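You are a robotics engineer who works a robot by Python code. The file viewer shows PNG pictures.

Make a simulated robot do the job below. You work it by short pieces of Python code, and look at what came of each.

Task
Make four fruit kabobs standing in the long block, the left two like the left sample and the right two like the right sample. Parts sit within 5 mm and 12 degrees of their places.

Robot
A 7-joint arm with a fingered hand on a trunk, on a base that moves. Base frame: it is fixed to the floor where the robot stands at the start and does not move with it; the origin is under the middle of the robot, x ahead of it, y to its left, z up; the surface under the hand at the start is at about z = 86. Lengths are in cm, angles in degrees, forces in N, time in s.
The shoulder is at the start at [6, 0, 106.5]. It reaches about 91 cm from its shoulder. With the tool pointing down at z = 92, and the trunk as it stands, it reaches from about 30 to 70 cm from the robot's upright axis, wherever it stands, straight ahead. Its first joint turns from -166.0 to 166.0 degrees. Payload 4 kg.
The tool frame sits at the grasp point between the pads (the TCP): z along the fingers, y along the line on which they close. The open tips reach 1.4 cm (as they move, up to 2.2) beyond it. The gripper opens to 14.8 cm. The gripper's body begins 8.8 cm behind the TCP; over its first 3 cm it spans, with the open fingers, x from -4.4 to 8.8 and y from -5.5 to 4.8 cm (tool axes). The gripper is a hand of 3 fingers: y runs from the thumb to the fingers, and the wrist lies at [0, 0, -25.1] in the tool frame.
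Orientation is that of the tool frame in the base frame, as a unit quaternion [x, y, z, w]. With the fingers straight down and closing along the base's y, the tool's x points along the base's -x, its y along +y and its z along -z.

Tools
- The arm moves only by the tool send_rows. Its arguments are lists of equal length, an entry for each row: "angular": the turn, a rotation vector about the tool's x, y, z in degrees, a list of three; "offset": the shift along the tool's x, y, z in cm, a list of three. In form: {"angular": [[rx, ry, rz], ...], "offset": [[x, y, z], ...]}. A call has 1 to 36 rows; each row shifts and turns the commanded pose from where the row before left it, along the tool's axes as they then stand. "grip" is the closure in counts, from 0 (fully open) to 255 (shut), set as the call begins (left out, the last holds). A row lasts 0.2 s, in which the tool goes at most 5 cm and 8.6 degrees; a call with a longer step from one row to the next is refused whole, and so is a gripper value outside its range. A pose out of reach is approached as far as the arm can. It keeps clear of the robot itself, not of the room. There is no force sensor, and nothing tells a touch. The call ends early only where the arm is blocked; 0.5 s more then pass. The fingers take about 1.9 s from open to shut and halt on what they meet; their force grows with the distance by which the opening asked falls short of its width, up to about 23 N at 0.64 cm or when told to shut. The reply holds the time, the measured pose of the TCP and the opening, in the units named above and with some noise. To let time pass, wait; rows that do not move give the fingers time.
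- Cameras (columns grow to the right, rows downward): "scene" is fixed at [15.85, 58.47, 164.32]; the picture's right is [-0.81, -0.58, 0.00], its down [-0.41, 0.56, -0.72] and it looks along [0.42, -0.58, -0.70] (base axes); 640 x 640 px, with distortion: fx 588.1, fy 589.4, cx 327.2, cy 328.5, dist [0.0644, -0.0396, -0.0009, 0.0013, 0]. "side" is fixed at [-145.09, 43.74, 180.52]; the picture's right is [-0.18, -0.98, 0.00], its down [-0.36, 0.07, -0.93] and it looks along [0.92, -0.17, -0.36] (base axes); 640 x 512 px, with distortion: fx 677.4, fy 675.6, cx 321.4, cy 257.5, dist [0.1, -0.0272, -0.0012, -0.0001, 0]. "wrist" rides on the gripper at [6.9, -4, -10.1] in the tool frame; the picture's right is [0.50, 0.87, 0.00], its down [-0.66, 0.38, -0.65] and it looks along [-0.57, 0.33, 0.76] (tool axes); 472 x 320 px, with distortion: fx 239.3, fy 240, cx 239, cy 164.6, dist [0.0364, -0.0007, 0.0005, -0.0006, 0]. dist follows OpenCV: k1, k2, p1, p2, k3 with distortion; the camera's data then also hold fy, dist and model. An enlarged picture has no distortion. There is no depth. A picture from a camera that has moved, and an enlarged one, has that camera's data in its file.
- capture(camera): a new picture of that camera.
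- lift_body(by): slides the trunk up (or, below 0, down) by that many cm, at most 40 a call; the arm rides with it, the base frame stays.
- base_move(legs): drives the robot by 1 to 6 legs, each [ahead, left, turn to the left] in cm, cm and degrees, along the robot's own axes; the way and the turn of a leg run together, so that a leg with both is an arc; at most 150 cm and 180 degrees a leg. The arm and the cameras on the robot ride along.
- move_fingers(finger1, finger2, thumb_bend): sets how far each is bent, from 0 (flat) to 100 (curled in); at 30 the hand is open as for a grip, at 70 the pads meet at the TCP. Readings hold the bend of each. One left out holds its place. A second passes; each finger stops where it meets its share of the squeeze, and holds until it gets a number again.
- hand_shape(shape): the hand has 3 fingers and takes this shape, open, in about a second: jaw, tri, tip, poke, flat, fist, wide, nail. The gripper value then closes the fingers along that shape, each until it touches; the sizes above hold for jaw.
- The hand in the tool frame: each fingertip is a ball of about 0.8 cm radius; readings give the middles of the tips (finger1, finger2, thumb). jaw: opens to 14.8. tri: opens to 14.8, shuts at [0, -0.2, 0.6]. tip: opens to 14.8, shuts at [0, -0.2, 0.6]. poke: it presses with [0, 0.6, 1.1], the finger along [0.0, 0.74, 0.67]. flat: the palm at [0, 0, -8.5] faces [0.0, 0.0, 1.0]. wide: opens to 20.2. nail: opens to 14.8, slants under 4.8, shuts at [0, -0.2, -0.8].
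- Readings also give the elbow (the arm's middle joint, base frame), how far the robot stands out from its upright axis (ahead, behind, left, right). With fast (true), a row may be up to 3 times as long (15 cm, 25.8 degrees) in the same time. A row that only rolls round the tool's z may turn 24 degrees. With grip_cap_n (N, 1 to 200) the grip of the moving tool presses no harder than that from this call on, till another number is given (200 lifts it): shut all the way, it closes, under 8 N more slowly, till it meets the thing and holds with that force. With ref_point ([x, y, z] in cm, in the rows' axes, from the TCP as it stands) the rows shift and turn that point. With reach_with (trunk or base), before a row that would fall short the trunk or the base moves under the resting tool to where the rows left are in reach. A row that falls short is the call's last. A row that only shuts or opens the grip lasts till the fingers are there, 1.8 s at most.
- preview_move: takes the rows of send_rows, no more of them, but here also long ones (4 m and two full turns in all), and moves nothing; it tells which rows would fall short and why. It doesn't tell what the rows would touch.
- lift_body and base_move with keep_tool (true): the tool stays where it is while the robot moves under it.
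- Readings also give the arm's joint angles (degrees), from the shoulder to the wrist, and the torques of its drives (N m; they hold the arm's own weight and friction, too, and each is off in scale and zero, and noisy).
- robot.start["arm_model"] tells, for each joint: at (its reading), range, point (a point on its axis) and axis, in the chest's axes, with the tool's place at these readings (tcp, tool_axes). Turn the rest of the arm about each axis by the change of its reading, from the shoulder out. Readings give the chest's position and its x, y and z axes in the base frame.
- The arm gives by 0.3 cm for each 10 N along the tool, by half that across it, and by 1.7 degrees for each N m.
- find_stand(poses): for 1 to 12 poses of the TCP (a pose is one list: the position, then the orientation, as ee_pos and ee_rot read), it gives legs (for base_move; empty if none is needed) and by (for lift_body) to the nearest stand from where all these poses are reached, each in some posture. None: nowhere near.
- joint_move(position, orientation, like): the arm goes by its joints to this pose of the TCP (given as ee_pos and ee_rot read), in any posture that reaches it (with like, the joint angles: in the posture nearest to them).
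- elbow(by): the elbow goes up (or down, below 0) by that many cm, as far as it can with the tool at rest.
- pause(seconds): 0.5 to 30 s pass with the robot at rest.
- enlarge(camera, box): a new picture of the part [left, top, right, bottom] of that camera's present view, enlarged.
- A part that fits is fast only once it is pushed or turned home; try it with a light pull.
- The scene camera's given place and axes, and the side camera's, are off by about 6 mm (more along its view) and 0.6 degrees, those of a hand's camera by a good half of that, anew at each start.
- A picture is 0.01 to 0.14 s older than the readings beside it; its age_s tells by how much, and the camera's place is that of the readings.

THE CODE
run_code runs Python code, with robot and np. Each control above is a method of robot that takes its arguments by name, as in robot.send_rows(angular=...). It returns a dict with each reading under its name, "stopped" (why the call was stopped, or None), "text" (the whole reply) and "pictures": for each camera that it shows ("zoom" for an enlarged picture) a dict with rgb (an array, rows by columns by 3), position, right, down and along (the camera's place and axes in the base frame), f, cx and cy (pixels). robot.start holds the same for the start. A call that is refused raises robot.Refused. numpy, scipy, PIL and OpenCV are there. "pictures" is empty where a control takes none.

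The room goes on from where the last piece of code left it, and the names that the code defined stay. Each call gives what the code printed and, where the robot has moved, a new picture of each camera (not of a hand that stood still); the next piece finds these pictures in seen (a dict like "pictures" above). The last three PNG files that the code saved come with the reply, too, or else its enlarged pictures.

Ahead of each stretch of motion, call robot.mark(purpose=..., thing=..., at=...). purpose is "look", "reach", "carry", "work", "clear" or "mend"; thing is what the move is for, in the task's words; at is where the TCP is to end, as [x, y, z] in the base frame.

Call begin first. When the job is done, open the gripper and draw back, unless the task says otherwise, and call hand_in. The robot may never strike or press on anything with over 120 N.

Request:
begin()

```text
The code runs in /workdir/runs/start0.
time: 0.0
ee_pos: [39.18, -5.95, 116.59]
ee_rot: [0.0, 1.0, 0.001, 0.001]
gripper_width: 14.79
shape: jaw
bend: [30.0, 30.0, 30.0]
fingertips: [[7.07, 4.11, 0.59], [-7.03, 4.12, 0.61], [0.06, -8.21, 0.58]]
joint angles: [-6.5, -4.4, -15.3, 98.4, -1.2, 85.9, -98.7]
joint torques: [-0.02, -6.52, 0.12, -6.69, -0.04, -0.05, 0.01]
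elbow: [6.91, -0.73, 140.28]
trunk travel left (down, up): [-50.0, 9.0]
robot x, y, heading: [0.08, 0.51, -0.0]
stands out: [47.4, 28.5, 32.7, 26.1]
chest position: [-0.04, 0.04, 106.48]
chest axes: [[1.0, 0.0, 0.0], [0.0, 1.0, -0.0001], [0.0, 0.0001, 1.0]]
at 0 s; pictures: scene, wrist, side
```

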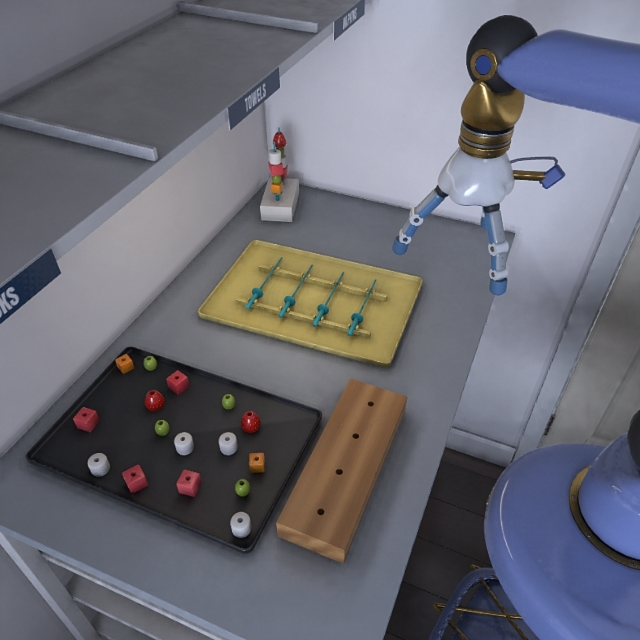

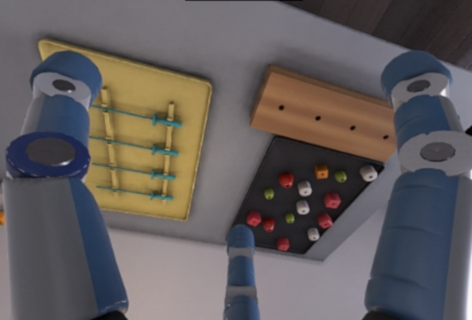

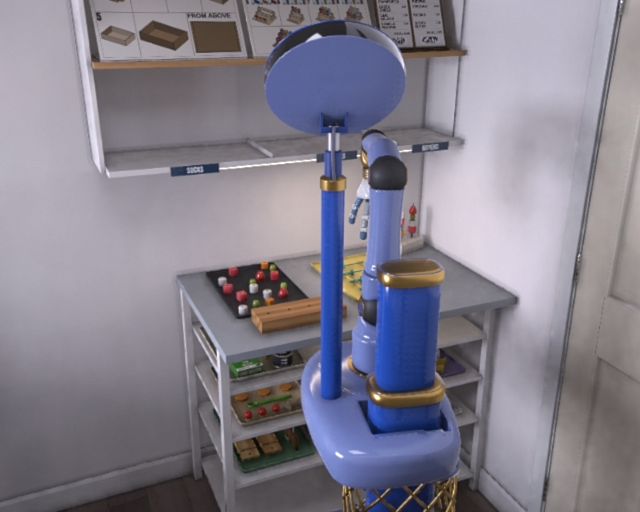

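```python
from PIL import Image
import json
print(robot.start.keys())
print(robot.start['arm_model'])
print(robot.start['text'])
for k,v in robot.start['pictures'].items():
    print(k,{a:b for a,b in v.items() if a!='rgb'})
r=robot.enlarge(camera='scene',box=[225,115,335,225]); z1=r['pictures']['zoom']
print({a:b for a,b in z1.items() if a!='rgb'}, z1['rgb'].shape)
r=robot.enlarge(camera='side',box=[375,185,445,255]); z2=r['pictures']['zoom']
r=robot.enlarge(camera='scene',box=[230,230,400,370]); z3=r['pictures']['zoom']
```

```text
dict_keys(['stopped', 'text', 'time', 'ee_pos', 'ee_rot', 'gripper_width', 'shape', 'bend', 'fingertips', 'joint angles', 'joint torques', 'elbow', 'trunk travel left (down, up)', 'robot x, y, heading', 'stands out', 'chest position', 'chest axes', 'pictures', 'arm_model'])
{'at': [-6.46, -4.41, -15.34, 98.35, -1.17, 85.9, -98.75], 'range': [[-164.0, 164.0], [-84.0, 118.0], [-147.0, 147.0], [2.0, 147.0], [-164.0, 164.0], [-115.0, 115.0], [-172.0, 172.0]], 'point': [[6.0, 0.0, -16.17], [6.0, -0.01, 0.02], [5.23, -0.09, 10.09], [7.02, -0.86, 33.85], [17.47, -2.55, 36.75], [39.15, -5.89, 35.18], [39.15, -5.89, 28.18]], 'axis': [[0.0, 0.0001, -1.0], [-0.1125, 0.9937, 0.0001], [-0.0764, -0.0087, 0.997], [0.1536, 0.9879, 0.0204], [0.9858, -0.1518, -0.0715], [0.1522, 0.9884, 0.0001], [0.0001, 0.0, -1.0]], 'slides': [False, False, False, False, False, False, False], 'tcp': [39.15, -5.88, 10.11], 'tool_axes': [[-1.0, 0.0001, -0.0001], [0.0001, 1.0, 0.0], [0.0001, 0.0, -1.0]]}
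time: 0.0
ee_pos: [39.18, -5.95, 116.59]
ee_rot: [0.0, 1.0, 0.001, 0.001]
gripper_width: 14.79
shape: jaw
bend: [30.0, 30.0, 30.0]
fingertips: [[7.07, 4.11, 0.59], [-7.03, 4.12, 0.61], [0.06, -8.21, 0.58]]
joint angles: [-6.5, -4.4, -15.3, 98.4, -1.2, 85.9, -98.7]
joint torques: [-0.02, -6.52, 0.12, -6.69, -0.04, -0.05, 0.01]
elbow: [6.91, -0.73, 140.28]
trunk travel left (down, up): [-50.0, 9.0]
robot x, y, heading: [0.08, 0.51, -0.0]
stands out: [47.4, 28.5, 32.7, 26.1]
chest position: [-0.04, 0.04, 106.48]
chest axes: [[1.0, 0.0, 0.0], [0.0, 1.0, -0.0001], [0.0, 0.0001, 1.0]]
scene {'position': array([ 15.85,  58.47, 164.32]), 'right': array([-0.8111, -0.5849,  0.    ]), 'down': array([-0.4075,  0.565 , -0.7175]), 'along': array([ 0.4197, -0.5819, -0.6966]), 'f': 588.1, 'cx': 327.2, 'cy': 328.5, 'fy': 589.4, 'dist': array([ 0.0644, -0.0396, -0.0009,  0.0013,  0.    ]), 'model': 'radial', 'age_s': 0.062}
wrist {'position': array([ 32.23,  -9.8 , 126.66]), 'right': array([-5.004e-01,  8.658e-01, -4.000e-04]), 'down': array([0.6551, 0.3789, 0.6537]), 'along': array([ 0.5662,  0.3269, -0.7567]), 'f': 239.3, 'cx': 239.0, 'cy': 164.6, 'fy': 240.0, 'dist': array([ 0.0364, -0.0007,  0.0005, -0.0006,  0.    ]), 'model': 'radial', 'age_s': 0.026}
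side {'position': array([-145.09,   43.74,  180.52]), 'right': array([-0.1817, -0.9834,  0.    ]), 'down': array([-0.3561,  0.0658, -0.9321]), 'along': array([ 0.9166, -0.1694, -0.3621]), 'f': 677.4, 'cx': 321.4, 'cy': 257.5, 'fy': 675.6, 'dist': array([ 0.1   , -0.0272, -0.0012, -0.0001,  0.    ]), 'model': 'radial', 'age_s': 0.068}
{'position': array([ 15.85,  58.47, 164.32]), 'right': array([-0.8111, -0.5849,  0.    ]), 'down': array([-0.4075,  0.565 , -0.7175]), 'along': array([ 0.4197, -0.5819, -0.6966]), 'f': 3432.4, 'cx': 594.5, 'cy': 1236.5, 'age_s': 0.062} (640, 640, 3)
at 0 s; pictures: 002_zoom.png, 003_zoom.png, 004_zoom.png
```

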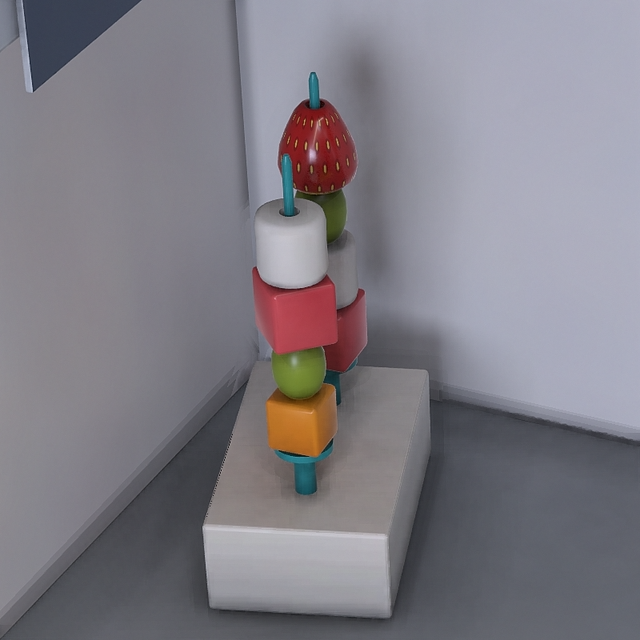

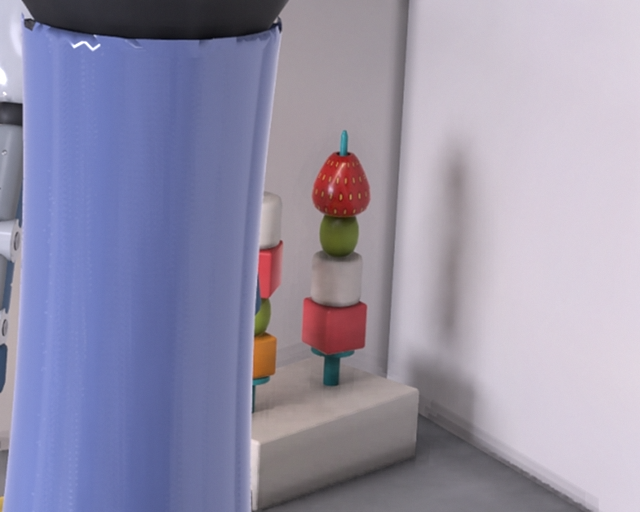

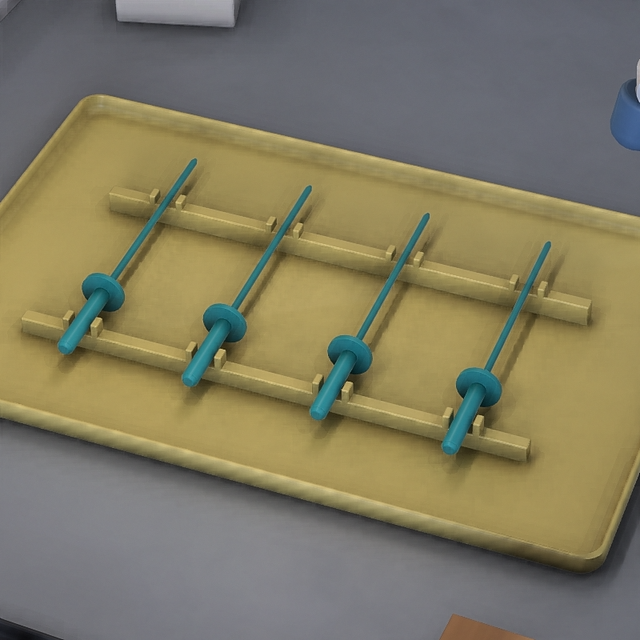

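```python
Z={}
Z['sample']=z1; Z['sampleside']=z2; Z['skew']=z3
r=robot.enlarge(camera='scene',box=[50,335,200,505]); Z['fr1']=r['pictures']['zoom']
r=robot.enlarge(camera='scene',box=[135,385,295,545]); Z['fr2']=r['pictures']['zoom']
r=robot.enlarge(camera='scene',box=[245,370,445,570]); Z['block']=r['pictures']['zoom']
```

```text
at 0 s; pictures: 005_zoom.png, 006_zoom.png, 007_zoom.png
```

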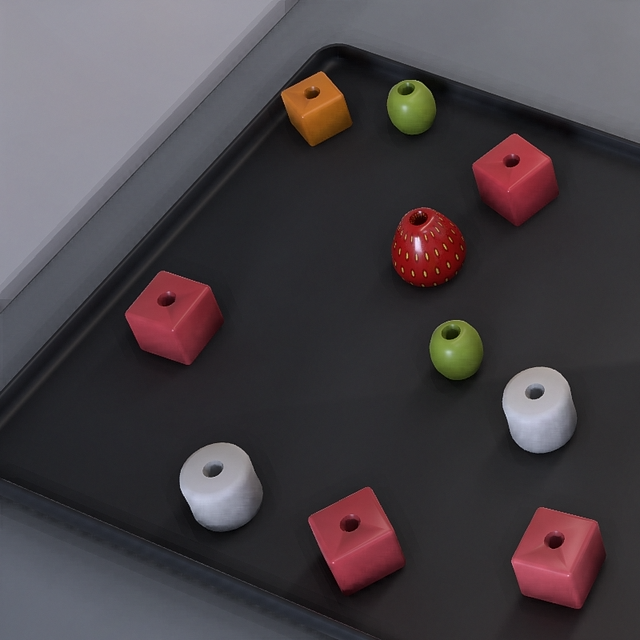

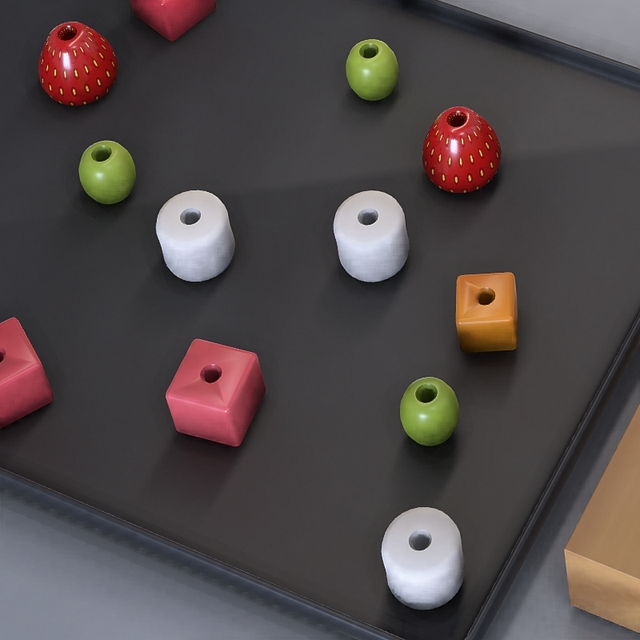

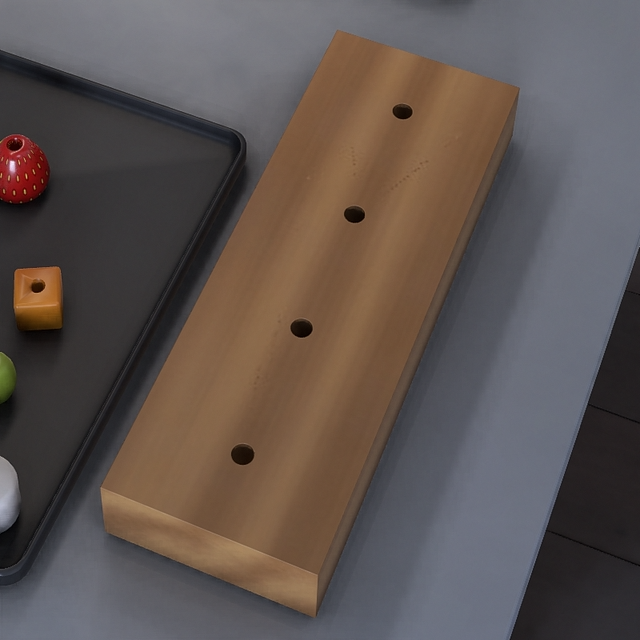

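```python
r=robot.enlarge(camera='side',box=[200,245,330,345]); Z['sidefr']=r['pictures']['zoom']
r=robot.enlarge(camera='wrist',box=[220,50,400,270]); Z['wfr']=r['pictures']['zoom']
r=robot.enlarge(camera='wrist',box=[70,70,220,220]); Z['wsk']=r['pictures']['zoom']
```

```text
at 0 s; pictures: 008_zoom.png, 009_zoom.png, 010_zoom.png
```

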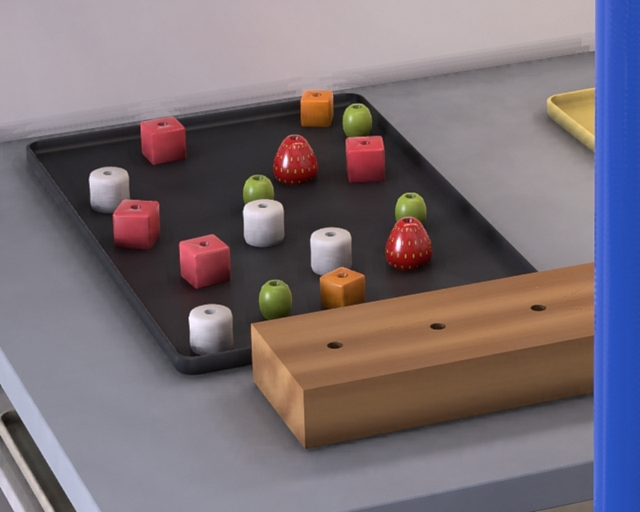

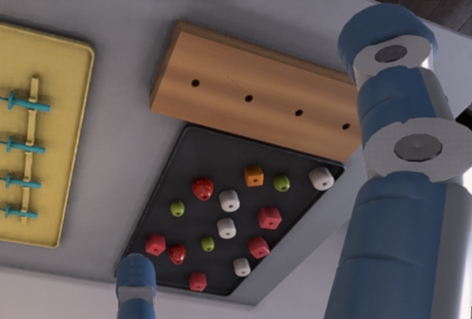

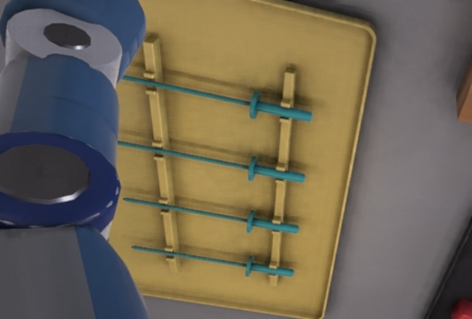

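```python
import cv2
from scipy.spatial.transform import Rotation as Rot
from scipy.optimize import least_squares
np.set_printoptions(precision=2,suppress=True,linewidth=150)
def Rcam(p): return np.array([p['right'],p['down'],p['along']],float)
def ray(p,u,v):
    f=p['f']; fy=p.get('fy',f)
    if 'dist' in p and p['dist'] is not None:
        K=np.array([[f,0,p['cx']],[0,fy,p['cy']],[0,0,1.]])
        x,y=cv2.undistortPoints(np.array([[[u,v]]],float),K,np.array(p['dist'],float))[0,0]
    else: x,y=(u-p['cx'])/f,(v-p['cy'])/fy
    d=Rcam(p).T@np.array([x,y,1.]); return np.array(p['position'],float),d/np.linalg.norm(d)
def proj(p,X):
    X=np.atleast_2d(np.array(X,float)); c=(X-p['position'])@Rcam(p).T
    x,y=c[:,0]/c[:,2],c[:,1]/c[:,2]
    if 'dist' in p and p['dist'] is not None:
        k1,k2,p1,p2,k3=p['dist']; r2=x*x+y*y; s=1+k1*r2+k2*r2*r2+k3*r2**3
        x,y=x*s+2*p1*x*y+p2*(r2+2*x*x),y*s+p1*(r2+2*y*y)+2*p2*x*y
    o=np.c_[p['f']*x+p['cx'],p.get('fy',p['f'])*y+p['cy']]
    return o[0] if len(o)==1 else o
def onz(p,u,v,z):
    o,d=ray(p,u,v); return o+d*(z-o[2])/d[2]
def tri(obs):
    A=np.zeros((3,3));b=np.zeros(3);rs=[]
    for p,u,v in obs:
        o,d=ray(p,u,v); M=np.eye(3)-np.outer(d,d); A+=M;b+=M@o; rs.append((o,M))
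    X=np.linalg.solve(A,b); return X,[round(float(np.linalg.norm(M@(X-o))),2) for o,M in rs]
holes_s=[(242,454),(301,328),(354,214),(402,111)]
holes_d=[(334.5,345),(437.5,326),(538,308),None]
holes_w=[(346,126.5),(299,112.5),(249,98),(195.5,83)]
for a,b,c in zip(holes_s,holes_d,holes_w):
    o=[(Z['block'],*a),(Z['wfr'],*c)]
    print('hole',tri(o), tri(o+[(Z['sidefr'],*b)]) if b else '')
fr={ # scene, side, wrist  (top hole)
'O1':(('fr1',312,93),(317,93),None),
'G1':(('fr1',406,88),(357,106),None),
'M1':(('fr1',512,160),(365,139),(153,247)),
'S1':(('fr1',418,216),(295,137),(177,258)),
'M2':(('fr1',166,299),(162,121),(197,285)),
'G2':(('fr1',452,332),(258,177),(207,247)),
'W1':(('fr1',534,391),(263,203),(225,233)),
'W2':(('fr1',213,469),(109,170),(242,271)),
'M3':(('fr1',350,523),(136,204),(260,251)),
'M4':(('fr1',554,540),(204,241),(270,221)),
'G3':(('fr2',369,50),(410,195),(176,211)),
'S2':(('fr2',457,118),(408,220),(201,195)),
'W3':(('fr2',367,216),(330,233),(229,205)),
'O2':(('fr2',485,296),(342,274),(254,180)),
'G4':(('fr2',426,390),(275,283),(282,187)),
'W4':(('fr2',420,540),(210,311),(323,182))}
for k,(a,b,c) in fr.items():
    o=[(Z[a[0]],a[1],a[2]),(Z['sidefr'],*b)]
    print(k,tri(o), tri(o+[(Z['wfr'],*c)]) if c else '')
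sk_s=[((452,449),(548,241)),((317,415),(427,213)),((189,382),(309,186)),((66,350),(194,159))]
sk_w=[((311,116),None),((304,178),None),((298,229),(124,199)),((293,273),(132,246))]
for a,b in zip(sk_s,sk_w):
    print('sk',tri([(Z['skew'],*a[0]),(Z['wsk'],*b[0])]), tri([(Z['skew'],*a[1]),(Z['wsk'],*b[1])]) if b[1] else '')
print('sample top',tri([(Z['sample'],313,72),(Z['sampleside'],344,130)]),'base',tri([(Z['sample'],333,403),(Z['sampleside'],331,384)]))
```

```text
hole (array([40.5 , 25.99, 89.85]), [0.1, 0.1]) (array([40.5 , 25.94, 90.06]), [0.2, 0.11, 0.16])
hole (array([42.04, 19.35, 89.75]), [0.09, 0.09]) (array([42.03, 19.32, 90.02]), [0.22, 0.13, 0.2])
hole (array([43.6 , 12.7 , 89.68]), [0.1, 0.1]) (array([43.58, 12.69, 89.97]), [0.22, 0.13, 0.19])
hole (array([45.2 ,  6.02, 89.61]), [0.13, 0.13]) 
O1 (array([85.3 , 22.41, 89.12]), [0.13, 0.13]) 
G1 (array([81.89, 19.79, 89.26]), [0.09, 0.09]) 
M1 (array([74.5 , 20.13, 89.62]), [0.16, 0.16]) (array([75.58, 19.62, 88.73]), [0.38, 0.55, 0.39])
S1 (array([75.16, 24.98, 89.92]), [0.08, 0.08]) (array([75.77, 24.7 , 89.29]), [0.13, 0.42, 0.35])
M2 (array([80.48, 34.09, 89.7 ]), [0.1, 0.1]) (array([81.59, 33.79, 88.87]), [0.34, 0.42, 0.27])
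G2 (array([69.81, 28.13, 89.31]), [0.1, 0.1]) (array([70.61, 27.83, 88.67]), [0.32, 0.35, 0.25])
W1 (array([64.82, 28.25, 89.46]), [0.13, 0.13]) (array([65.7 , 27.93, 88.78]), [0.42, 0.36, 0.29])
W2 (array([72.21, 38.29, 89.63]), [0.11, 0.11]) (array([73.06, 38.08, 88.95]), [0.32, 0.34, 0.23])
M3 (array([66.03, 36.77, 89.57]), [0.11, 0.11]) (array([66.63, 36.57, 88.98]), [0.23, 0.35, 0.24])
M4 (array([59.2 , 32.67, 89.48]), [0.13, 0.13]) (array([59.78, 32.42, 88.85]), [0.25, 0.41, 0.3])
G3 (array([64.99, 18.12, 89.19]), [0.11, 0.11]) (array([65.67, 17.74, 88.57]), [0.29, 0.41, 0.3])
S2 (array([59.43, 18.97, 89.8 ]), [0.11, 0.11]) (array([60.17, 18.56, 89.14]), [0.35, 0.42, 0.32])
W3 (array([59.43, 24.24, 89.28]), [0.11, 0.11]) (array([60.03, 23.96, 88.75]), [0.31, 0.31, 0.24])
O2 (array([53.64, 24.11, 88.86]), [0.13, 0.13]) (array([54.14, 23.88, 88.41]), [0.31, 0.27, 0.22])
G4 (array([52.63, 28.53, 89.08]), [0.07, 0.07]) (array([53.04, 28.34, 88.66]), [0.21, 0.25, 0.19])
W4 (array([48.85, 33.04, 89.22]), [0.1, 0.1]) (array([49.24, 32.86, 88.75]), [0.22, 0.3, 0.23])
sk (array([58.18, -7.2 , 87.34]), [0.27, 0.27]) 
sk (array([65.02, -5.23, 87.4 ]), [0.29, 0.29]) 
sk (array([71.72, -3.33, 87.5 ]), [0.32, 0.32]) (array([ 76.4 , -19.83,  87.55]), [0.33, 0.33])
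sk (array([78.31, -1.41, 87.7 ]), [0.38, 0.38]) (array([ 83.21, -18.02,  87.51]), [0.31, 0.31])
sample top (array([ 98.51, -37.63, 104.49]), [0.16, 0.16]) base (array([ 98.47, -37.6 ,  90.13]), [0.16, 0.16])
at 0 s; pictures: none, as the robot has not moved
```

```python
r=robot.enlarge(camera='side',box=[160,220,540,512]); Z['sideA']=r['pictures']['zoom']
r=robot.enlarge(camera='side',box=[80,90,480,260]); Z['sideB']=r['pictures']['zoom']
r=robot.enlarge(camera='scene',box=[360,360,640,640]); Z['sceneC']=r['pictures']['zoom']
S0=robot.start['pictures']
for nm,(u,v) in dict(edge1=(386,638),edge2=(440,470),edge3=(487,322),corner=(513,233),backR=(300,186),backL=(2,458),left1=(0,526),left2=(210,638)).items():
    print(nm,onz(S0['scene'],u,v,86))
for nm,(u,v) in dict(FL=(226,355),FR=(518,297),BL=(177,276),BR=(424,246)).items():
    print(nm,onz(S0['side'],u,v,86))
```

```text
edge1 [25.3  33.05 86.  ]
edge2 [30.99  8.08 86.  ]
edge3 [ 39.16 -26.37  86.  ]
corner [ 46.99 -56.81  86.  ]
backR [ 98.86 -44.83  86.  ]
backL [86.94 45.53 86.  ]
left1 [77.06 52.13 86.  ]
left2 [42.86 45.7  86.  ]
FL [24.62 39.56 86.  ]
FR [ 46.47 -58.14  86.  ]
BL [85.49 53.76 86.  ]
BR [ 99.25 -43.36  86.  ]
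at 0 s; pictures: 011_zoom.png, 012_zoom.png, 013_zoom.png
```

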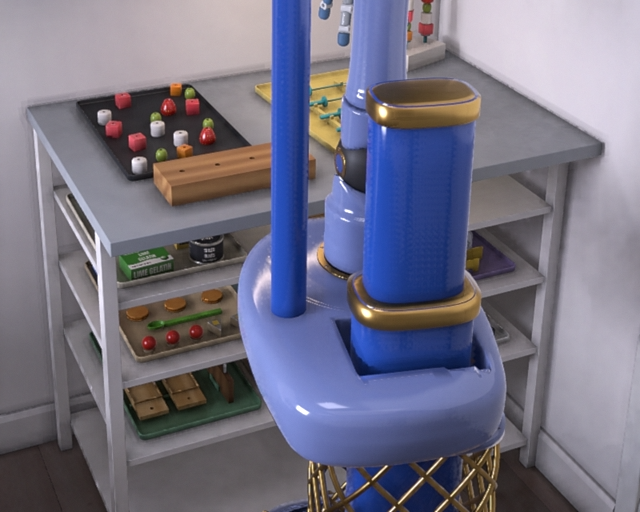

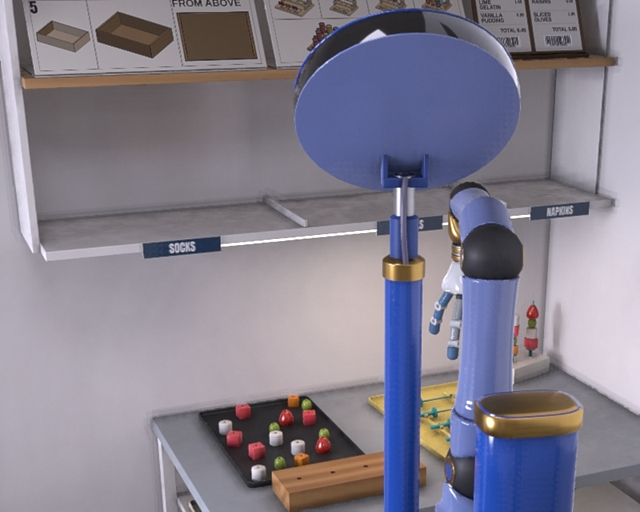

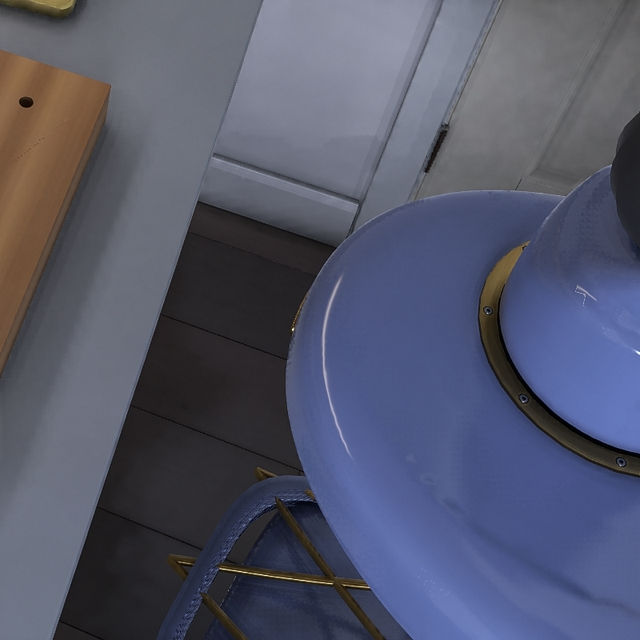

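```python
sc=S0['scene']
for a,b in [((52,249),(221,237)),((61,272),(221,251)),((228,108),(378,220)),((230,129),(378,234)),((279,68),(442,216)),((280,86),(442,229)),((335,22),(531,207)),((335,39),(531,219)),((154,152),(304,221))]:
    print(tri([(sc,*a),(Z['sideB'],*b)]))
for z in (84,87,90):
    print(z,[onz(Z['sceneC'],u,v,z) for u,v in [(287,380),(310,290),(350,235),(420,197),(520,190),(310,490),(400,630)]])
print([onz(Z['sceneC'],u,v,90) for u,v in [(480,320),(520,410),(620,476),(525,243)]])
print(proj(Z['sceneC'],[[6,0,90],[6,0,87],[6,0,84]]), proj(Z['sideA'],[[6,0,90],[6,0,87],[6,0,84]]))
th=np.radians(13.2); EX=np.array([np.cos(th),np.sin(th),0]); EY=np.array([-np.sin(th),np.cos(th),0])
for p in [(25.3,33.05),(30.99,8.08),(39.16,-26.37),(86.94,45.53),(98.86,-44.83),(85.3,22.4),(40.5,26),(45.2,6),(58.2,-7.2),(78.3,-1.4),(83.2,-18)]:
    print(p, round(EX[:2]@p,1), round(EY[:2]@p,1))
```

```text
(array([ 61.91,  37.4 , 131.84]), [0.16, 0.16])
(array([ 61.86,  37.5 , 129.18]), [0.09, 0.09])
(array([ 69.5 ,   5.69, 131.96]), [0.38, 0.38])
(array([ 69.62,   5.67, 129.1 ]), [0.34, 0.34])
(array([ 72.61,  -8.39, 131.72]), [0.19, 0.19])
(array([ 72.71,  -8.49, 129.05]), [0.11, 0.11])
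(array([ 77.38, -29.04, 131.78]), [0.24, 0.24])
(array([ 77.44, -29.17, 129.14]), [0.26, 0.26])
(array([ 66.04,  21.01, 133.28]), [0.23, 0.23])
84 [array([21.86, 11.22, 84.  ]), array([23.38,  4.43, 84.  ]), array([22.94, -1.12, 84.  ]), array([20.21, -6.92, 84.  ]), array([ 14.72, -11.61,  84.  ]), array([17.75, 16.86, 84.  ]), array([10.44, 21.19, 84.  ])]
87 [array([21.64, 12.98, 87.  ]), array([23.1 ,  6.45, 87.  ]), array([22.68,  1.1 , 87.  ]), array([20.05, -4.48, 87.  ]), array([14.76, -8.99, 87.  ]), array([17.68, 18.41, 87.  ]), array([10.64, 22.58, 87.  ])]
90 [array([21.41, 14.75, 90.  ]), array([22.82,  8.47, 90.  ]), array([22.41,  3.33, 90.  ]), array([19.89, -2.04, 90.  ]), array([14.8 , -6.38, 90.  ]), array([17.61, 19.97, 90.  ]), array([10.84, 23.97, 90.  ])]
[array([13.64,  4.37, 90.  ]), array([ 9.79,  8.64, 90.  ]), array([ 4.04,  9.22, 90.  ]), array([13.22, -2.58, 90.  ])]
[[630.86 334.08]
 [613.25 359.04]
 [596.51 382.78]] [[372.61 254.73]
 [372.   271.55]
 [371.4  288.17]]
(25.3, 33.05) 32.2 26.4
(30.99, 8.08) 32.0 0.8
(39.16, -26.37) 32.1 -34.6
(86.94, 45.53) 95.0 24.5
(98.86, -44.83) 86.0 -66.2
(85.3, 22.4) 88.2 2.3
(40.5, 26) 45.4 16.1
(45.2, 6) 45.4 -4.5
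(58.2, -7.2) 55.0 -20.3
(78.3, -1.4) 75.9 -19.2
(83.2, -18) 76.9 -36.5
at 0 s; pictures: none, as the robot has not moved
```

```python
def T2B(X,Y,z=0): return EX*X+EY*Y+np.array([0,0,z])
def B2T(p): return np.array([EX@p,EY@p,p[2]])
def onY(p,u,v,Y):
    o,d=ray(p,u,v); return B2T(o+d*(Y-EY@o)/(EY@d))
def onX(p,u,v,X):
    o,d=ray(p,u,v); return B2T(o+d*(X-EX@o)/(EX@d))
print('corners',B2T(onz(Z['sideA'],107,248,86)),B2T(onz(Z['sideA'],603,143,86)),B2T(onz(Z['sideA'],27,108,86)))
for Y in (-63,-65,-66.5): print('right leg',Y,onY(Z['sideA'],568,170,Y),onY(Z['sideA'],538,440,Y))
for Y in (31,32,33): print('left leg',Y,onY(Z['sideA'],108,300,Y),onY(Z['sideA'],115,500,Y))
print('top thickness',onX(Z['sideA'],200,228,32),onX(Z['sideA'],200,237,32))
q=[0,1,0,0]
print(robot.find_stand(poses=[[85.5,22.3,88.3,*q]]))
print(robot.find_stand(poses=[[85.5,22.3,88.3,*q],[40.5,26,105,*q],[45.2,6,105,*q]]))
print(robot.find_stand(poses=[[80,-7,88.3,*q]]))
r=robot.enlarge(camera='side',box=[280,330,480,512]); Z['sideC']=r['pictures']['zoom']
r=robot.enlarge(camera='side',box=[400,270,540,512]); Z['sideD']=r['pictures']['zoom']
r=robot.enlarge(camera='side',box=[160,320,340,512]); Z['sideE']=r['pictures']['zoom']
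```

```text
corners [31.31 34.05 86.  ] [ 32.11 -67.18  86.  ] [95.52 33.08 86.  ]
right leg -63 [ 36.66 -63.    78.89] [ 37.39 -63.    11.75]
right leg -65 [ 39.08 -65.    77.42] [ 39.82 -65.     9.32]
right leg -66.5 [ 40.89 -66.5   76.32] [ 41.64 -66.5    7.49]
left leg 31 [44.72 31.   67.59] [48.71 31.   19.14]
left leg 32 [40.78 32.   70.12] [44.68 32.   22.75]
left leg 33 [36.85 33.   72.65] [40.66 33.   26.36]
top thickness [32.   17.57 85.73] [32.   17.62 84.01]
{'stopped': None, 'text': 'legs: [[52.5, 67.5, 0.0], [0.0, 0.0, 30.0]]\nby: 0.0', 'legs': [[52.5, 67.5, 0.0], [0.0, 0.0, 30.0]], 'by': 0.0, 'pictures': {}}
{'stopped': None, 'text': 'legs: None\nby: None', 'legs': None, 'by': None, 'pictures': {}}
{'stopped': None, 'text': 'legs: [[22.5, -15.0, 0.0]]\nby: -10.0', 'legs': [[22.5, -15.0, 0.0]], 'by': -10.0, 'pictures': {}}
at 0 s; pictures: scene, wrist, side, 017_zoom.png, 018_zoom.png, 019_zoom.png
```

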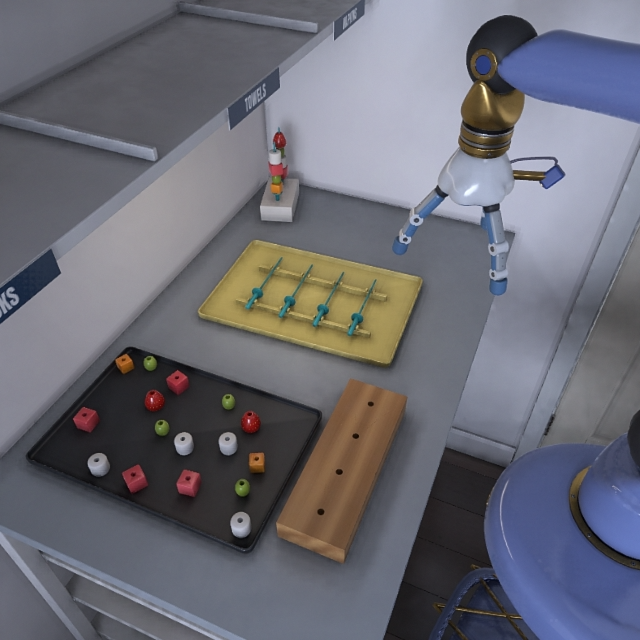

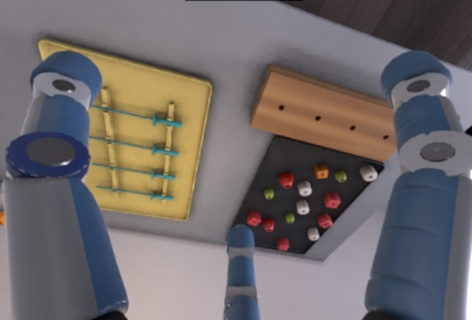

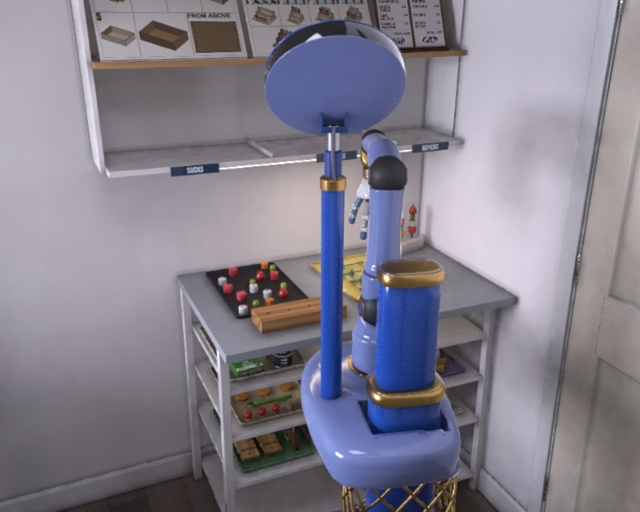

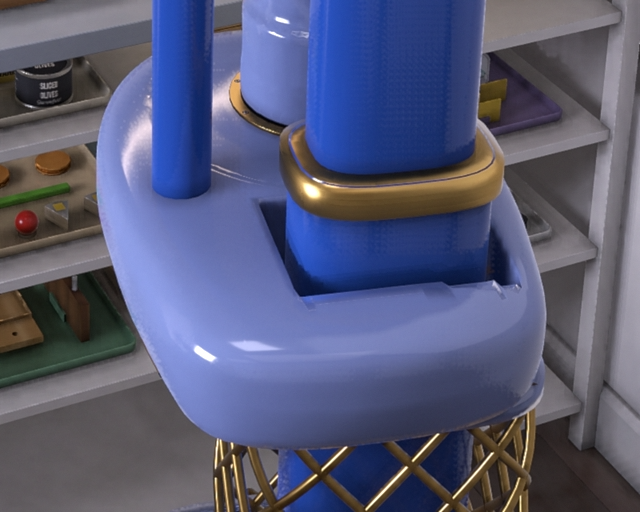

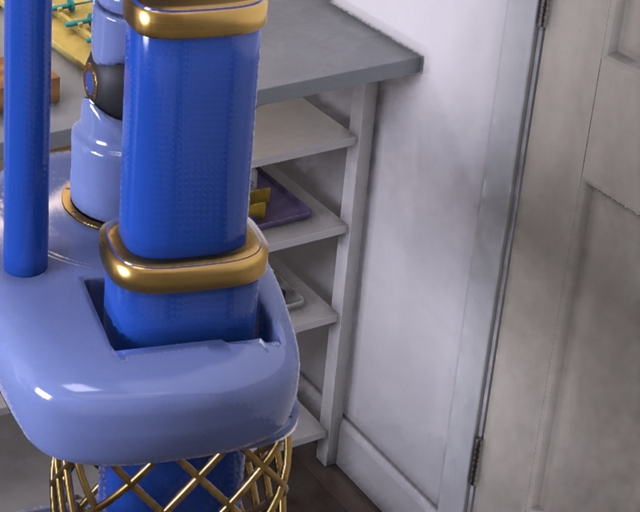

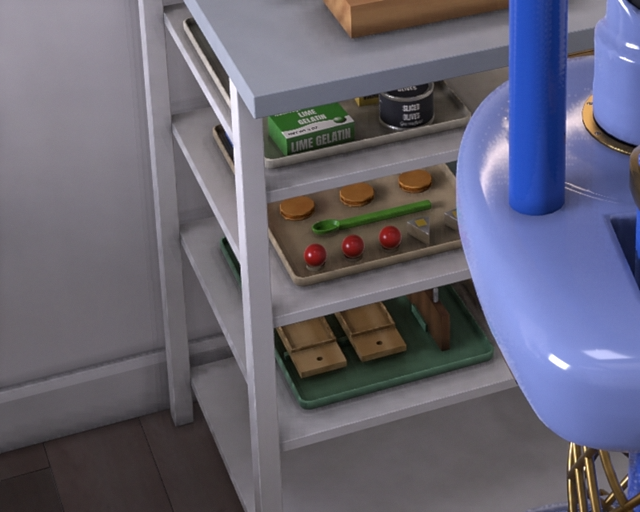

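```python
def zoom(cam,X,half=None,p=None):
    if p is None: p=robot.capture(camera=cam)['pictures'][cam]
    H,W=p['rgb'].shape[:2]
    u,v=proj(p,X)
    hw=half if half else W/12; hh=hw*H/W
    u=min(max(u,hw),W-hw); v=min(max(v,hh),H-hh)
    return robot.enlarge(camera=cam,box=[int(round(u-hw)),int(round(v-hh)),int(round(u+hw)),int(round(v+hh))])['pictures']['zoom']
def save(img,name): Image.fromarray(np.asarray(img).astype(np.uint8)).save(name)
rs=[robot.capture(camera='wrist') for i in range(12)]
print(rs[0].keys())
print(np.array([r['pictures']['wrist']['position'] for r in rs]).std(0), np.array([r['pictures']['wrist']['position'] for r in rs]).mean(0))
print(np.array([r['pictures']['wrist']['along'] for r in rs]).std(0)*57.3)
if 'ee_pos' in rs[0]: print(np.array([r['ee_pos'] for r in rs]).std(0),np.array([r['ee_pos'] for r in rs]).mean(0))
print(rs[0]['text'])
print('foot',B2T(onz(Z['sideD'],327,463,0)))
Z['sk12']=zoom('scene',[63,-13,87.5],p=sc)
Z['sk34']=zoom('scene',[77,-9,87.5],p=sc)
Z['h12']=zoom('scene',[41.3,22.6,90],p=sc)
```

```text
dict_keys(['stopped', 'text', 'taken', 'pictures'])
[0. 0. 0.] [ 32.23  -9.8  126.66]
[0. 0. 0.]
taken
foot [ 42.66 -65.15   0.  ]
at 0 s; pictures: 033_zoom.png, 034_zoom.png, 035_zoom.png
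```

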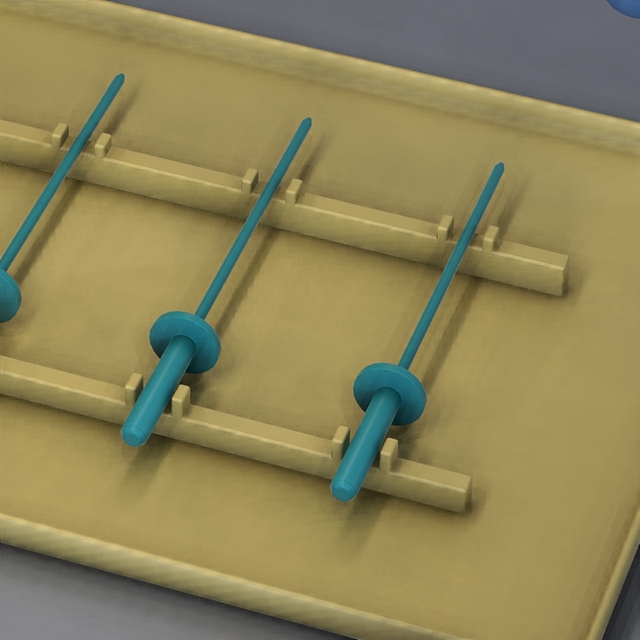

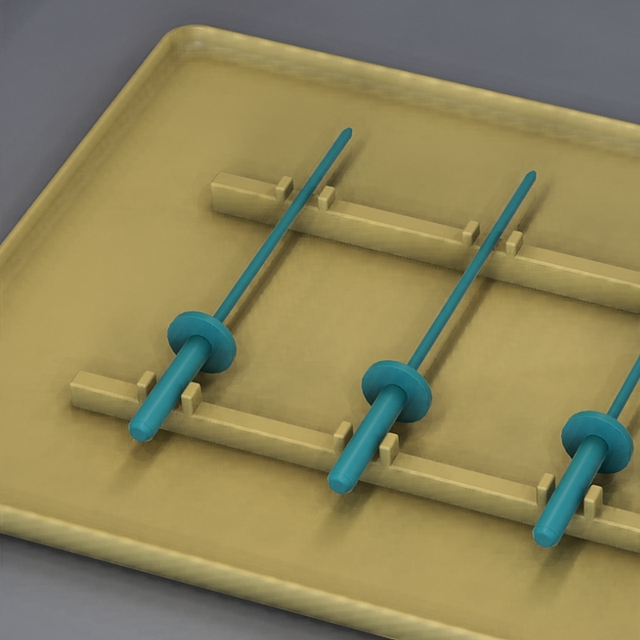

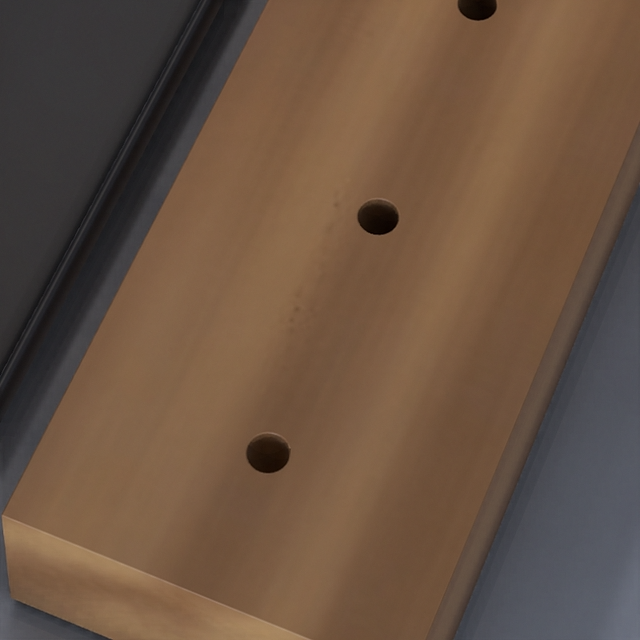

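```python
AM=robot.start['arm_model']
q_at=np.array(AM['at']); JP=np.array(AM['point']); JA=np.array(AM['axis']); JA/=np.linalg.norm(JA,axis=1)[:,None]
JR=np.array(AM['range']); TCP0=np.array(AM['tcp']); R0=np.array(AM['tool_axes']).T
def fk(q,chest=np.array([0,0,106.5]),hd=0.,full=False):
    R=Rot.from_euler('z',hd,degrees=True).as_matrix(); t=np.array(chest,float); pts=[]
    for i in range(7):
        pts.append(R@JP[i]+t)
        Ri=Rot.from_rotvec(JA[i]*np.radians(q[i]-q_at[i])).as_matrix()
        t=t+R@(JP[i]-Ri@JP[i]); R=R@Ri
    if full: return R@TCP0+t,R@R0,np.array(pts)
    return R@TCP0+t,R@R0
def ik(p,Rt,q0,chest,hd=0.,w=0.003,wq=None):
    q0=np.clip(q0,JR[:,0]+1e-3,JR[:,1]-1e-3)
    def f(q):
        a,b=fk(q,chest,hd)
        return np.r_[a-p,np.degrees(Rot.from_matrix(b@Rt.T).as_rotvec())*0.5,w*(q-q0)*(wq if wq is not None else 1)]
    s=least_squares(f,q0,bounds=(JR[:,0],JR[:,1]),max_nfev=60)
    return s.x,np.linalg.norm(s.fun[:6])
UP=np.array([0,0,1.])
def Rxz(x,z):
    z=np.array(z,float); z/=np.linalg.norm(z); x=np.array(x,float); x=x-z*(x@z); x/=np.linalg.norm(x)
    return np.c_[x,np.cross(z,x),z]
def az(a): a=np.radians(a); return EX*np.cos(a)+EY*np.sin(a)   # azimuth in the table's frame
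skd=np.array([0.28,-0.96,0]); skd/=np.linalg.norm(skd)
SKE=[np.array(a) for a in [(58.2,-7.2,87.5),(65,-5.2,87.5),(71.7,-3.3,87.5),(78.3,-1.4,87.5)]]
HO=[np.array(a) for a in [(40.5,26,90),(42.03,19.33,90),(43.6,12.7,90),(45.2,6.0,90)]]
for bx,by,tz,hd in [(5.5,-5,106.5,0),(5.5,-12,106.5,0),(14,-3,98,0),(14,-12,98,0)]:
    ch=T2B(bx,by,tz); print('--- base',bx,by,tz,ch)
    for i in (0,3):
        q,e=ik(SKE[i]+skd*7.2+UP*0.9,Rxz(skd,-UP),np.array([10,30,0,70,0,80,150.]),ch,hd); print('pick',i,q.round(0),round(e,2))
    for a in (-90,-70,-110,70,90,110):
        for i in (0,3):
            Rt=Rxz(UP,az(a))
            best=None
            for s5 in ((-60,150),(60,150),(60,100),(-60,100),(-100,170),(100,-170),(-100,-170)):
                q,e=ik(HO[i]+UP*4.5-az(a)*0.9,Rt,np.array([-20,20,0,100,s5[0],80,s5[1]]),ch,hd,wq=np.array([.1,.1,3,.1,.1,.1,.1]))
                if best is None or e+abs(q[2])*.002<best[1]+abs(best[0][2])*.002: best=(q,e)
            print(' ins az',a,'hole',i,best[0].round(0),round(best[1],2))
```

```text
--- base 5.5 -5 106.5 [  6.5   -3.61 106.5 ]
pick 0 [ 12.  35.  -1.  97.   1.  49. 151.] 0.0
pick 3 [  4.  78.  -0.  13.   0.  87. 160.] 1.46
 ins az -90 hole 0 [ -87.   78.  -40.   62.  -22.  115. -141.] 0.05
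 ins az -90 hole 3 [ -52.   54.    0.  106.  -53.  103. -106.] 0.0
 ins az -70 hole 0 [ -75.   63.    0.   82.  -54.  113. -118.] 0.0
 ins az -70 hole 3 [-59.  49.   0. 122. -64.  94. -98.] 0.0
 ins az -110 hole 0 [ -91.   86.  -64.   66.   -0.  115. -153.] 5.62
 ins az -110 hole 3 [ -45.   59.   -0.   90.  -43.  113. -110.] 0.0
 ins az 70 hole 0 [ -9.  47.   0. 143. 105.  93. -99.] 0.0
 ins az 70 hole 3 [ 29.  48.   0. 127.  68.  92. -86.] 0.0
 ins az 90 hole 0 [ -7.  48.  -0. 126.  84.  91. -84.] 0.0
 ins az 90 hole 3 [ 22.  52.   0. 111.  56. 100. -76.] 0.0
 ins az 110 hole 0 [-11.  53.  -0. 108.  68.  97. -73.] 0.0
 ins az 110 hole 3 [ 14.  57.  -0.  95.  46. 110. -71.] 0.0
--- base 5.5 -12 106.5 [  8.09 -10.43 106.5 ]
pick 0 [  4.  31.  -0. 103.   0.  46. 159.] 0.0
pick 3 [ -2.  77.  -0.  14.   0.  89. 166.] 0.17
 ins az -90 hole 0 [ -97.   92.  -70.   54.   -1.  115. -160.] 3.85
 ins az -90 hole 3 [ -59.   58.    0.   94.  -48.  110. -110.] 0.0
 ins az -70 hole 0 [ -86.   73.  -17.   61.  -45.  115. -134.] 0.01
 ins az -70 hole 3 [ -66.   52.    0.  111.  -58.   99. -104.] 0.0
 ins az -110 hole 0 [ -93.   84.  -61.   62.   -0.  115. -151.] 10.37
 ins az -110 hole 3 [ -62.   65.  -17.   79.  -31.  115. -122.] 0.01
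 ins az 70 hole 0 [-24.  47.   0. 142. 121.  95. -98.] 0.0
 ins az 70 hole 3 [ 18.  47.   0. 135.  78.  90. -92.] 0.0
 ins az 90 hole 0 [-19.  48.   0. 126.  96.  89. -85.] 0.0
 ins az 90 hole 3 [ 13.  50.   0. 119.  64.  95. -80.] 0.0
 ins az 110 hole 0 [-20.  53.  -0. 108.  77.  94. -71.] 0.0
 ins az 110 hole 3 [  7.  55.   0. 102.  52. 104. -72.] 0.0
--- base 14 -3 98 [14.32  0.28 98.  ]
pick 0 [ 17.  18.  -3. 107.   1.  55. 143.] 0.0
pick 3 [  8.  50.  -1.  52.   0.  78. 155.] 0.0
 ins az -90 hole 0 [ -98.   58.  -36.   87.  -25.  115. -134.] 0.02
 ins az -90 hole 3 [ -59.   34.    0.  126.  -46.  104. -104.] 0.0
 ins az -70 hole 0 [ -84.   45.   -1.  100.  -46.  115. -115.] 0.0
 ins az -70 hole 3 [-69.  29.   0. 140. -55.  96. -99.] 0.0
 ins az -110 hole 0 [-106.   85.  -79.   84.   -0.  115. -168.] 3.41
 ins az -110 hole 3 [ -48.   40.   -0.  114.  -38.  112. -106.] 0.0
 ins az 70 hole 0 [  1.  31.   0. 147.  88.  92. -88.] 6.26
 ins az 70 hole 3 [ 43.  30.  -0. 139.  55.  97. -81.] 0.0
 ins az 90 hole 0 [ -1.  27.  -0. 146.  78.  91. -84.] 0.0
 ins az 90 hole 3 [ 32.  35.   0. 126.  46. 104. -76.] 0.0
 ins az 110 hole 0 [ -7.  33.   0. 129.  65.  98. -74.] 0.0
 ins az 110 hole 3 [ 22.  40.  -0. 113.  38. 112. -74.] 0.0
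--- base 14 -12 98 [16.37 -8.49 98.  ]
pick 0 [  9.  12.   0. 116.  -0.  53. 155.] 0.0
pick 3 [ -0.  44.  -0.  63.   0.  73. 164.] 0.0
 ins az -90 hole 0 [-113.   88.  -82.   71.   -0.  115. -172.] 3.33
 ins az -90 hole 3 [ -67.   41.    0.  111.  -40.  113. -108.] 0.0
 ins az -70 hole 0 [-104.   61.  -30.   76.  -35.  115. -138.] 0.02
 ins az -70 hole 3 [ -77.   35.    0.  124.  -48.  104. -105.] 0.0
 ins az -110 hole 0 [-109.   83.  -77.   78.   -0.  115. -166.] 10.06
 ins az -110 hole 3 [ -73.   47.  -21.  100.  -27.  115. -118.] 0.01
 ins az 70 hole 0 [-25.  31.   0. 147. 114.  91. -89.] 6.39
 ins az 70 hole 3 [ 29.  28.   0. 147.  66.  92. -86.] 2.14
 ins az 90 hole 0 [-21.  27.   0. 147.  98.  89. -84.] 0.0
 ins az 90 hole 3 [ 21.  30.   0. 137.  57.  97. -79.] 0.0
 ins az 110 hole 0 [-22.  33.  -0. 129.  79.  94. -73.] 0.0
 ins az 110 hole 3 [ 11.  36.  -0. 123.  48. 105. -74.] 0.0
at 0 s; pictures: none, as the robot has not moved
```

```python
from scipy import ndimage as ndi
import os,glob
def circ(X,r,n=48,ax=UP):
    ax=np.array(ax,float); a=np.cross(ax,[1,0.1,0]); a/=np.linalg.norm(a); b=np.cross(ax,a)
    t=np.linspace(0,2*np.pi,n,endpoint=False); return X+r*(np.outer(np.cos(t),a)+np.outer(np.sin(t),b))
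def fit_circle(p,X,r,uv0=None,rng=8,scales=(1.0,),sig=1.0,ax=UP):
    im=p['rgb'].astype(float); im=np.log(im+12)
    gx=np.stack([ndi.gaussian_filter(im[...,c],sig,order=(0,1)) for c in range(3)],-1)
    gy=np.stack([ndi.gaussian_filter(im[...,c],sig,order=(1,0)) for c in range(3)],-1)
    c0=proj(p,X); E0=proj(p,circ(X,r,ax=ax))-c0
    tg=np.roll(E0,-1,0)-np.roll(E0,1,0); nr=np.c_[tg[:,1],-tg[:,0]]; nr/=np.linalg.norm(nr,axis=1)[:,None]
    if (nr*E0).sum()<0: nr=-nr
    c=np.array(uv0 if uv0 is not None else c0,float)
    def score(cs,s):
        P=cs[:,None,:]+E0[None]*s; co=[P[...,1].ravel(),P[...,0].ravel()]; g=0
        for k in range(3):
            g=g+(ndi.map_coordinates(gx[...,k],co,order=1).reshape(P.shape[:2])*nr[:,0]+ndi.map_coordinates(gy[...,k],co,order=1).reshape(P.shape[:2])*nr[:,1])**2
        return (g**0.25).mean(1)
    best=(-1,None,None)
    for step,R_ in ((1,rng),(0.2,1.2)):
        d=np.arange(-R_,R_+1e-6,step); G=np.stack(np.meshgrid(d,d),-1).reshape(-1,2)+c
        best=(-1,None,None)
        for s in scales:
            sc_=score(G,s); i=sc_.argmax()
            if sc_[i]>best[0]: best=(sc_[i],G[i],s)
        c=best[1]
    return c,best[2],best[0],c+E0*best[2]
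def crop(p,c,E=None,h=60,k=2,txt=''):
    im=p['rgb']; M=np.array([[k,0,(h-c[0])*k],[0,k,(h-c[1])*k]],float)
    o=cv2.warpAffine(im,M,(2*h*k,2*h*k),flags=cv2.INTER_CUBIC)
    if E is not None:
        for e in E[::3]: cv2.circle(o,(int(round((e[0]-c[0]+h)*k)),int(round((e[1]-c[1]+h)*k))),1,(0,255,255),-1)
    cv2.putText(o,txt,(3,14),0,0.5,(255,255,0),1); return o
def tile(ims,n=4):
    ims=list(ims)
    while len(ims)%n: ims.append(np.zeros_like(ims[0]))
    return np.vstack([np.hstack(ims[i:i+n]) for i in range(0,len(ims),n)])
OBS=[]  # (camera, picture data, point name, u, v, sigma px)
def meta(p): return {k:v for k,v in p.items() if k!='rgb'}
items={}
for k,(a,b,c) in fr.items(): items[k]=[(Z[a[0]],a[1],a[2]),(Z['sidefr'],*b),(Z['wfr'],*c) if c else None]
for i in range(4): items['H%d'%(i+1)]=[(Z['block'],*holes_s[i]),(Z['sidefr'],*holes_d[i]) if holes_d[i] else None,(Z['wfr'],*holes_w[i])]
ZZ={}
for ci,cam in enumerate(('scene','side','wrist')):
    ims=[]
    for k,o in items.items():
        if o[ci] is None: continue
        zt=90 if k[0]=='H' else {'O':88.4,'G':88.6,'M':88.9,'S':89.3,'W':88.8}[k[0]]
        X=onz(*o[ci],zt)
        p=zoom(cam,X,p=S0[cam]); ZZ[cam,k]=p
        c,s,scv,E=fit_circle(p,X,0.5 if k[0]=='H' else 0.36,rng=7,scales=(0.9,0.95,1,1.05,1.1) if cam=='scene' else (1.0,))
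        ZZ[cam,k,'c']=c
        ims.append(crop(p,c,E,h=50 if cam=='scene' else 33,k=2 if cam=='scene' else 3,txt='%s %.2f'%(k,s)))
    save(tile(ims,5),'m_%s.png'%cam)
```

```text
at 0 s; pictures: m_scene.png, m_side.png, m_wrist.png
```

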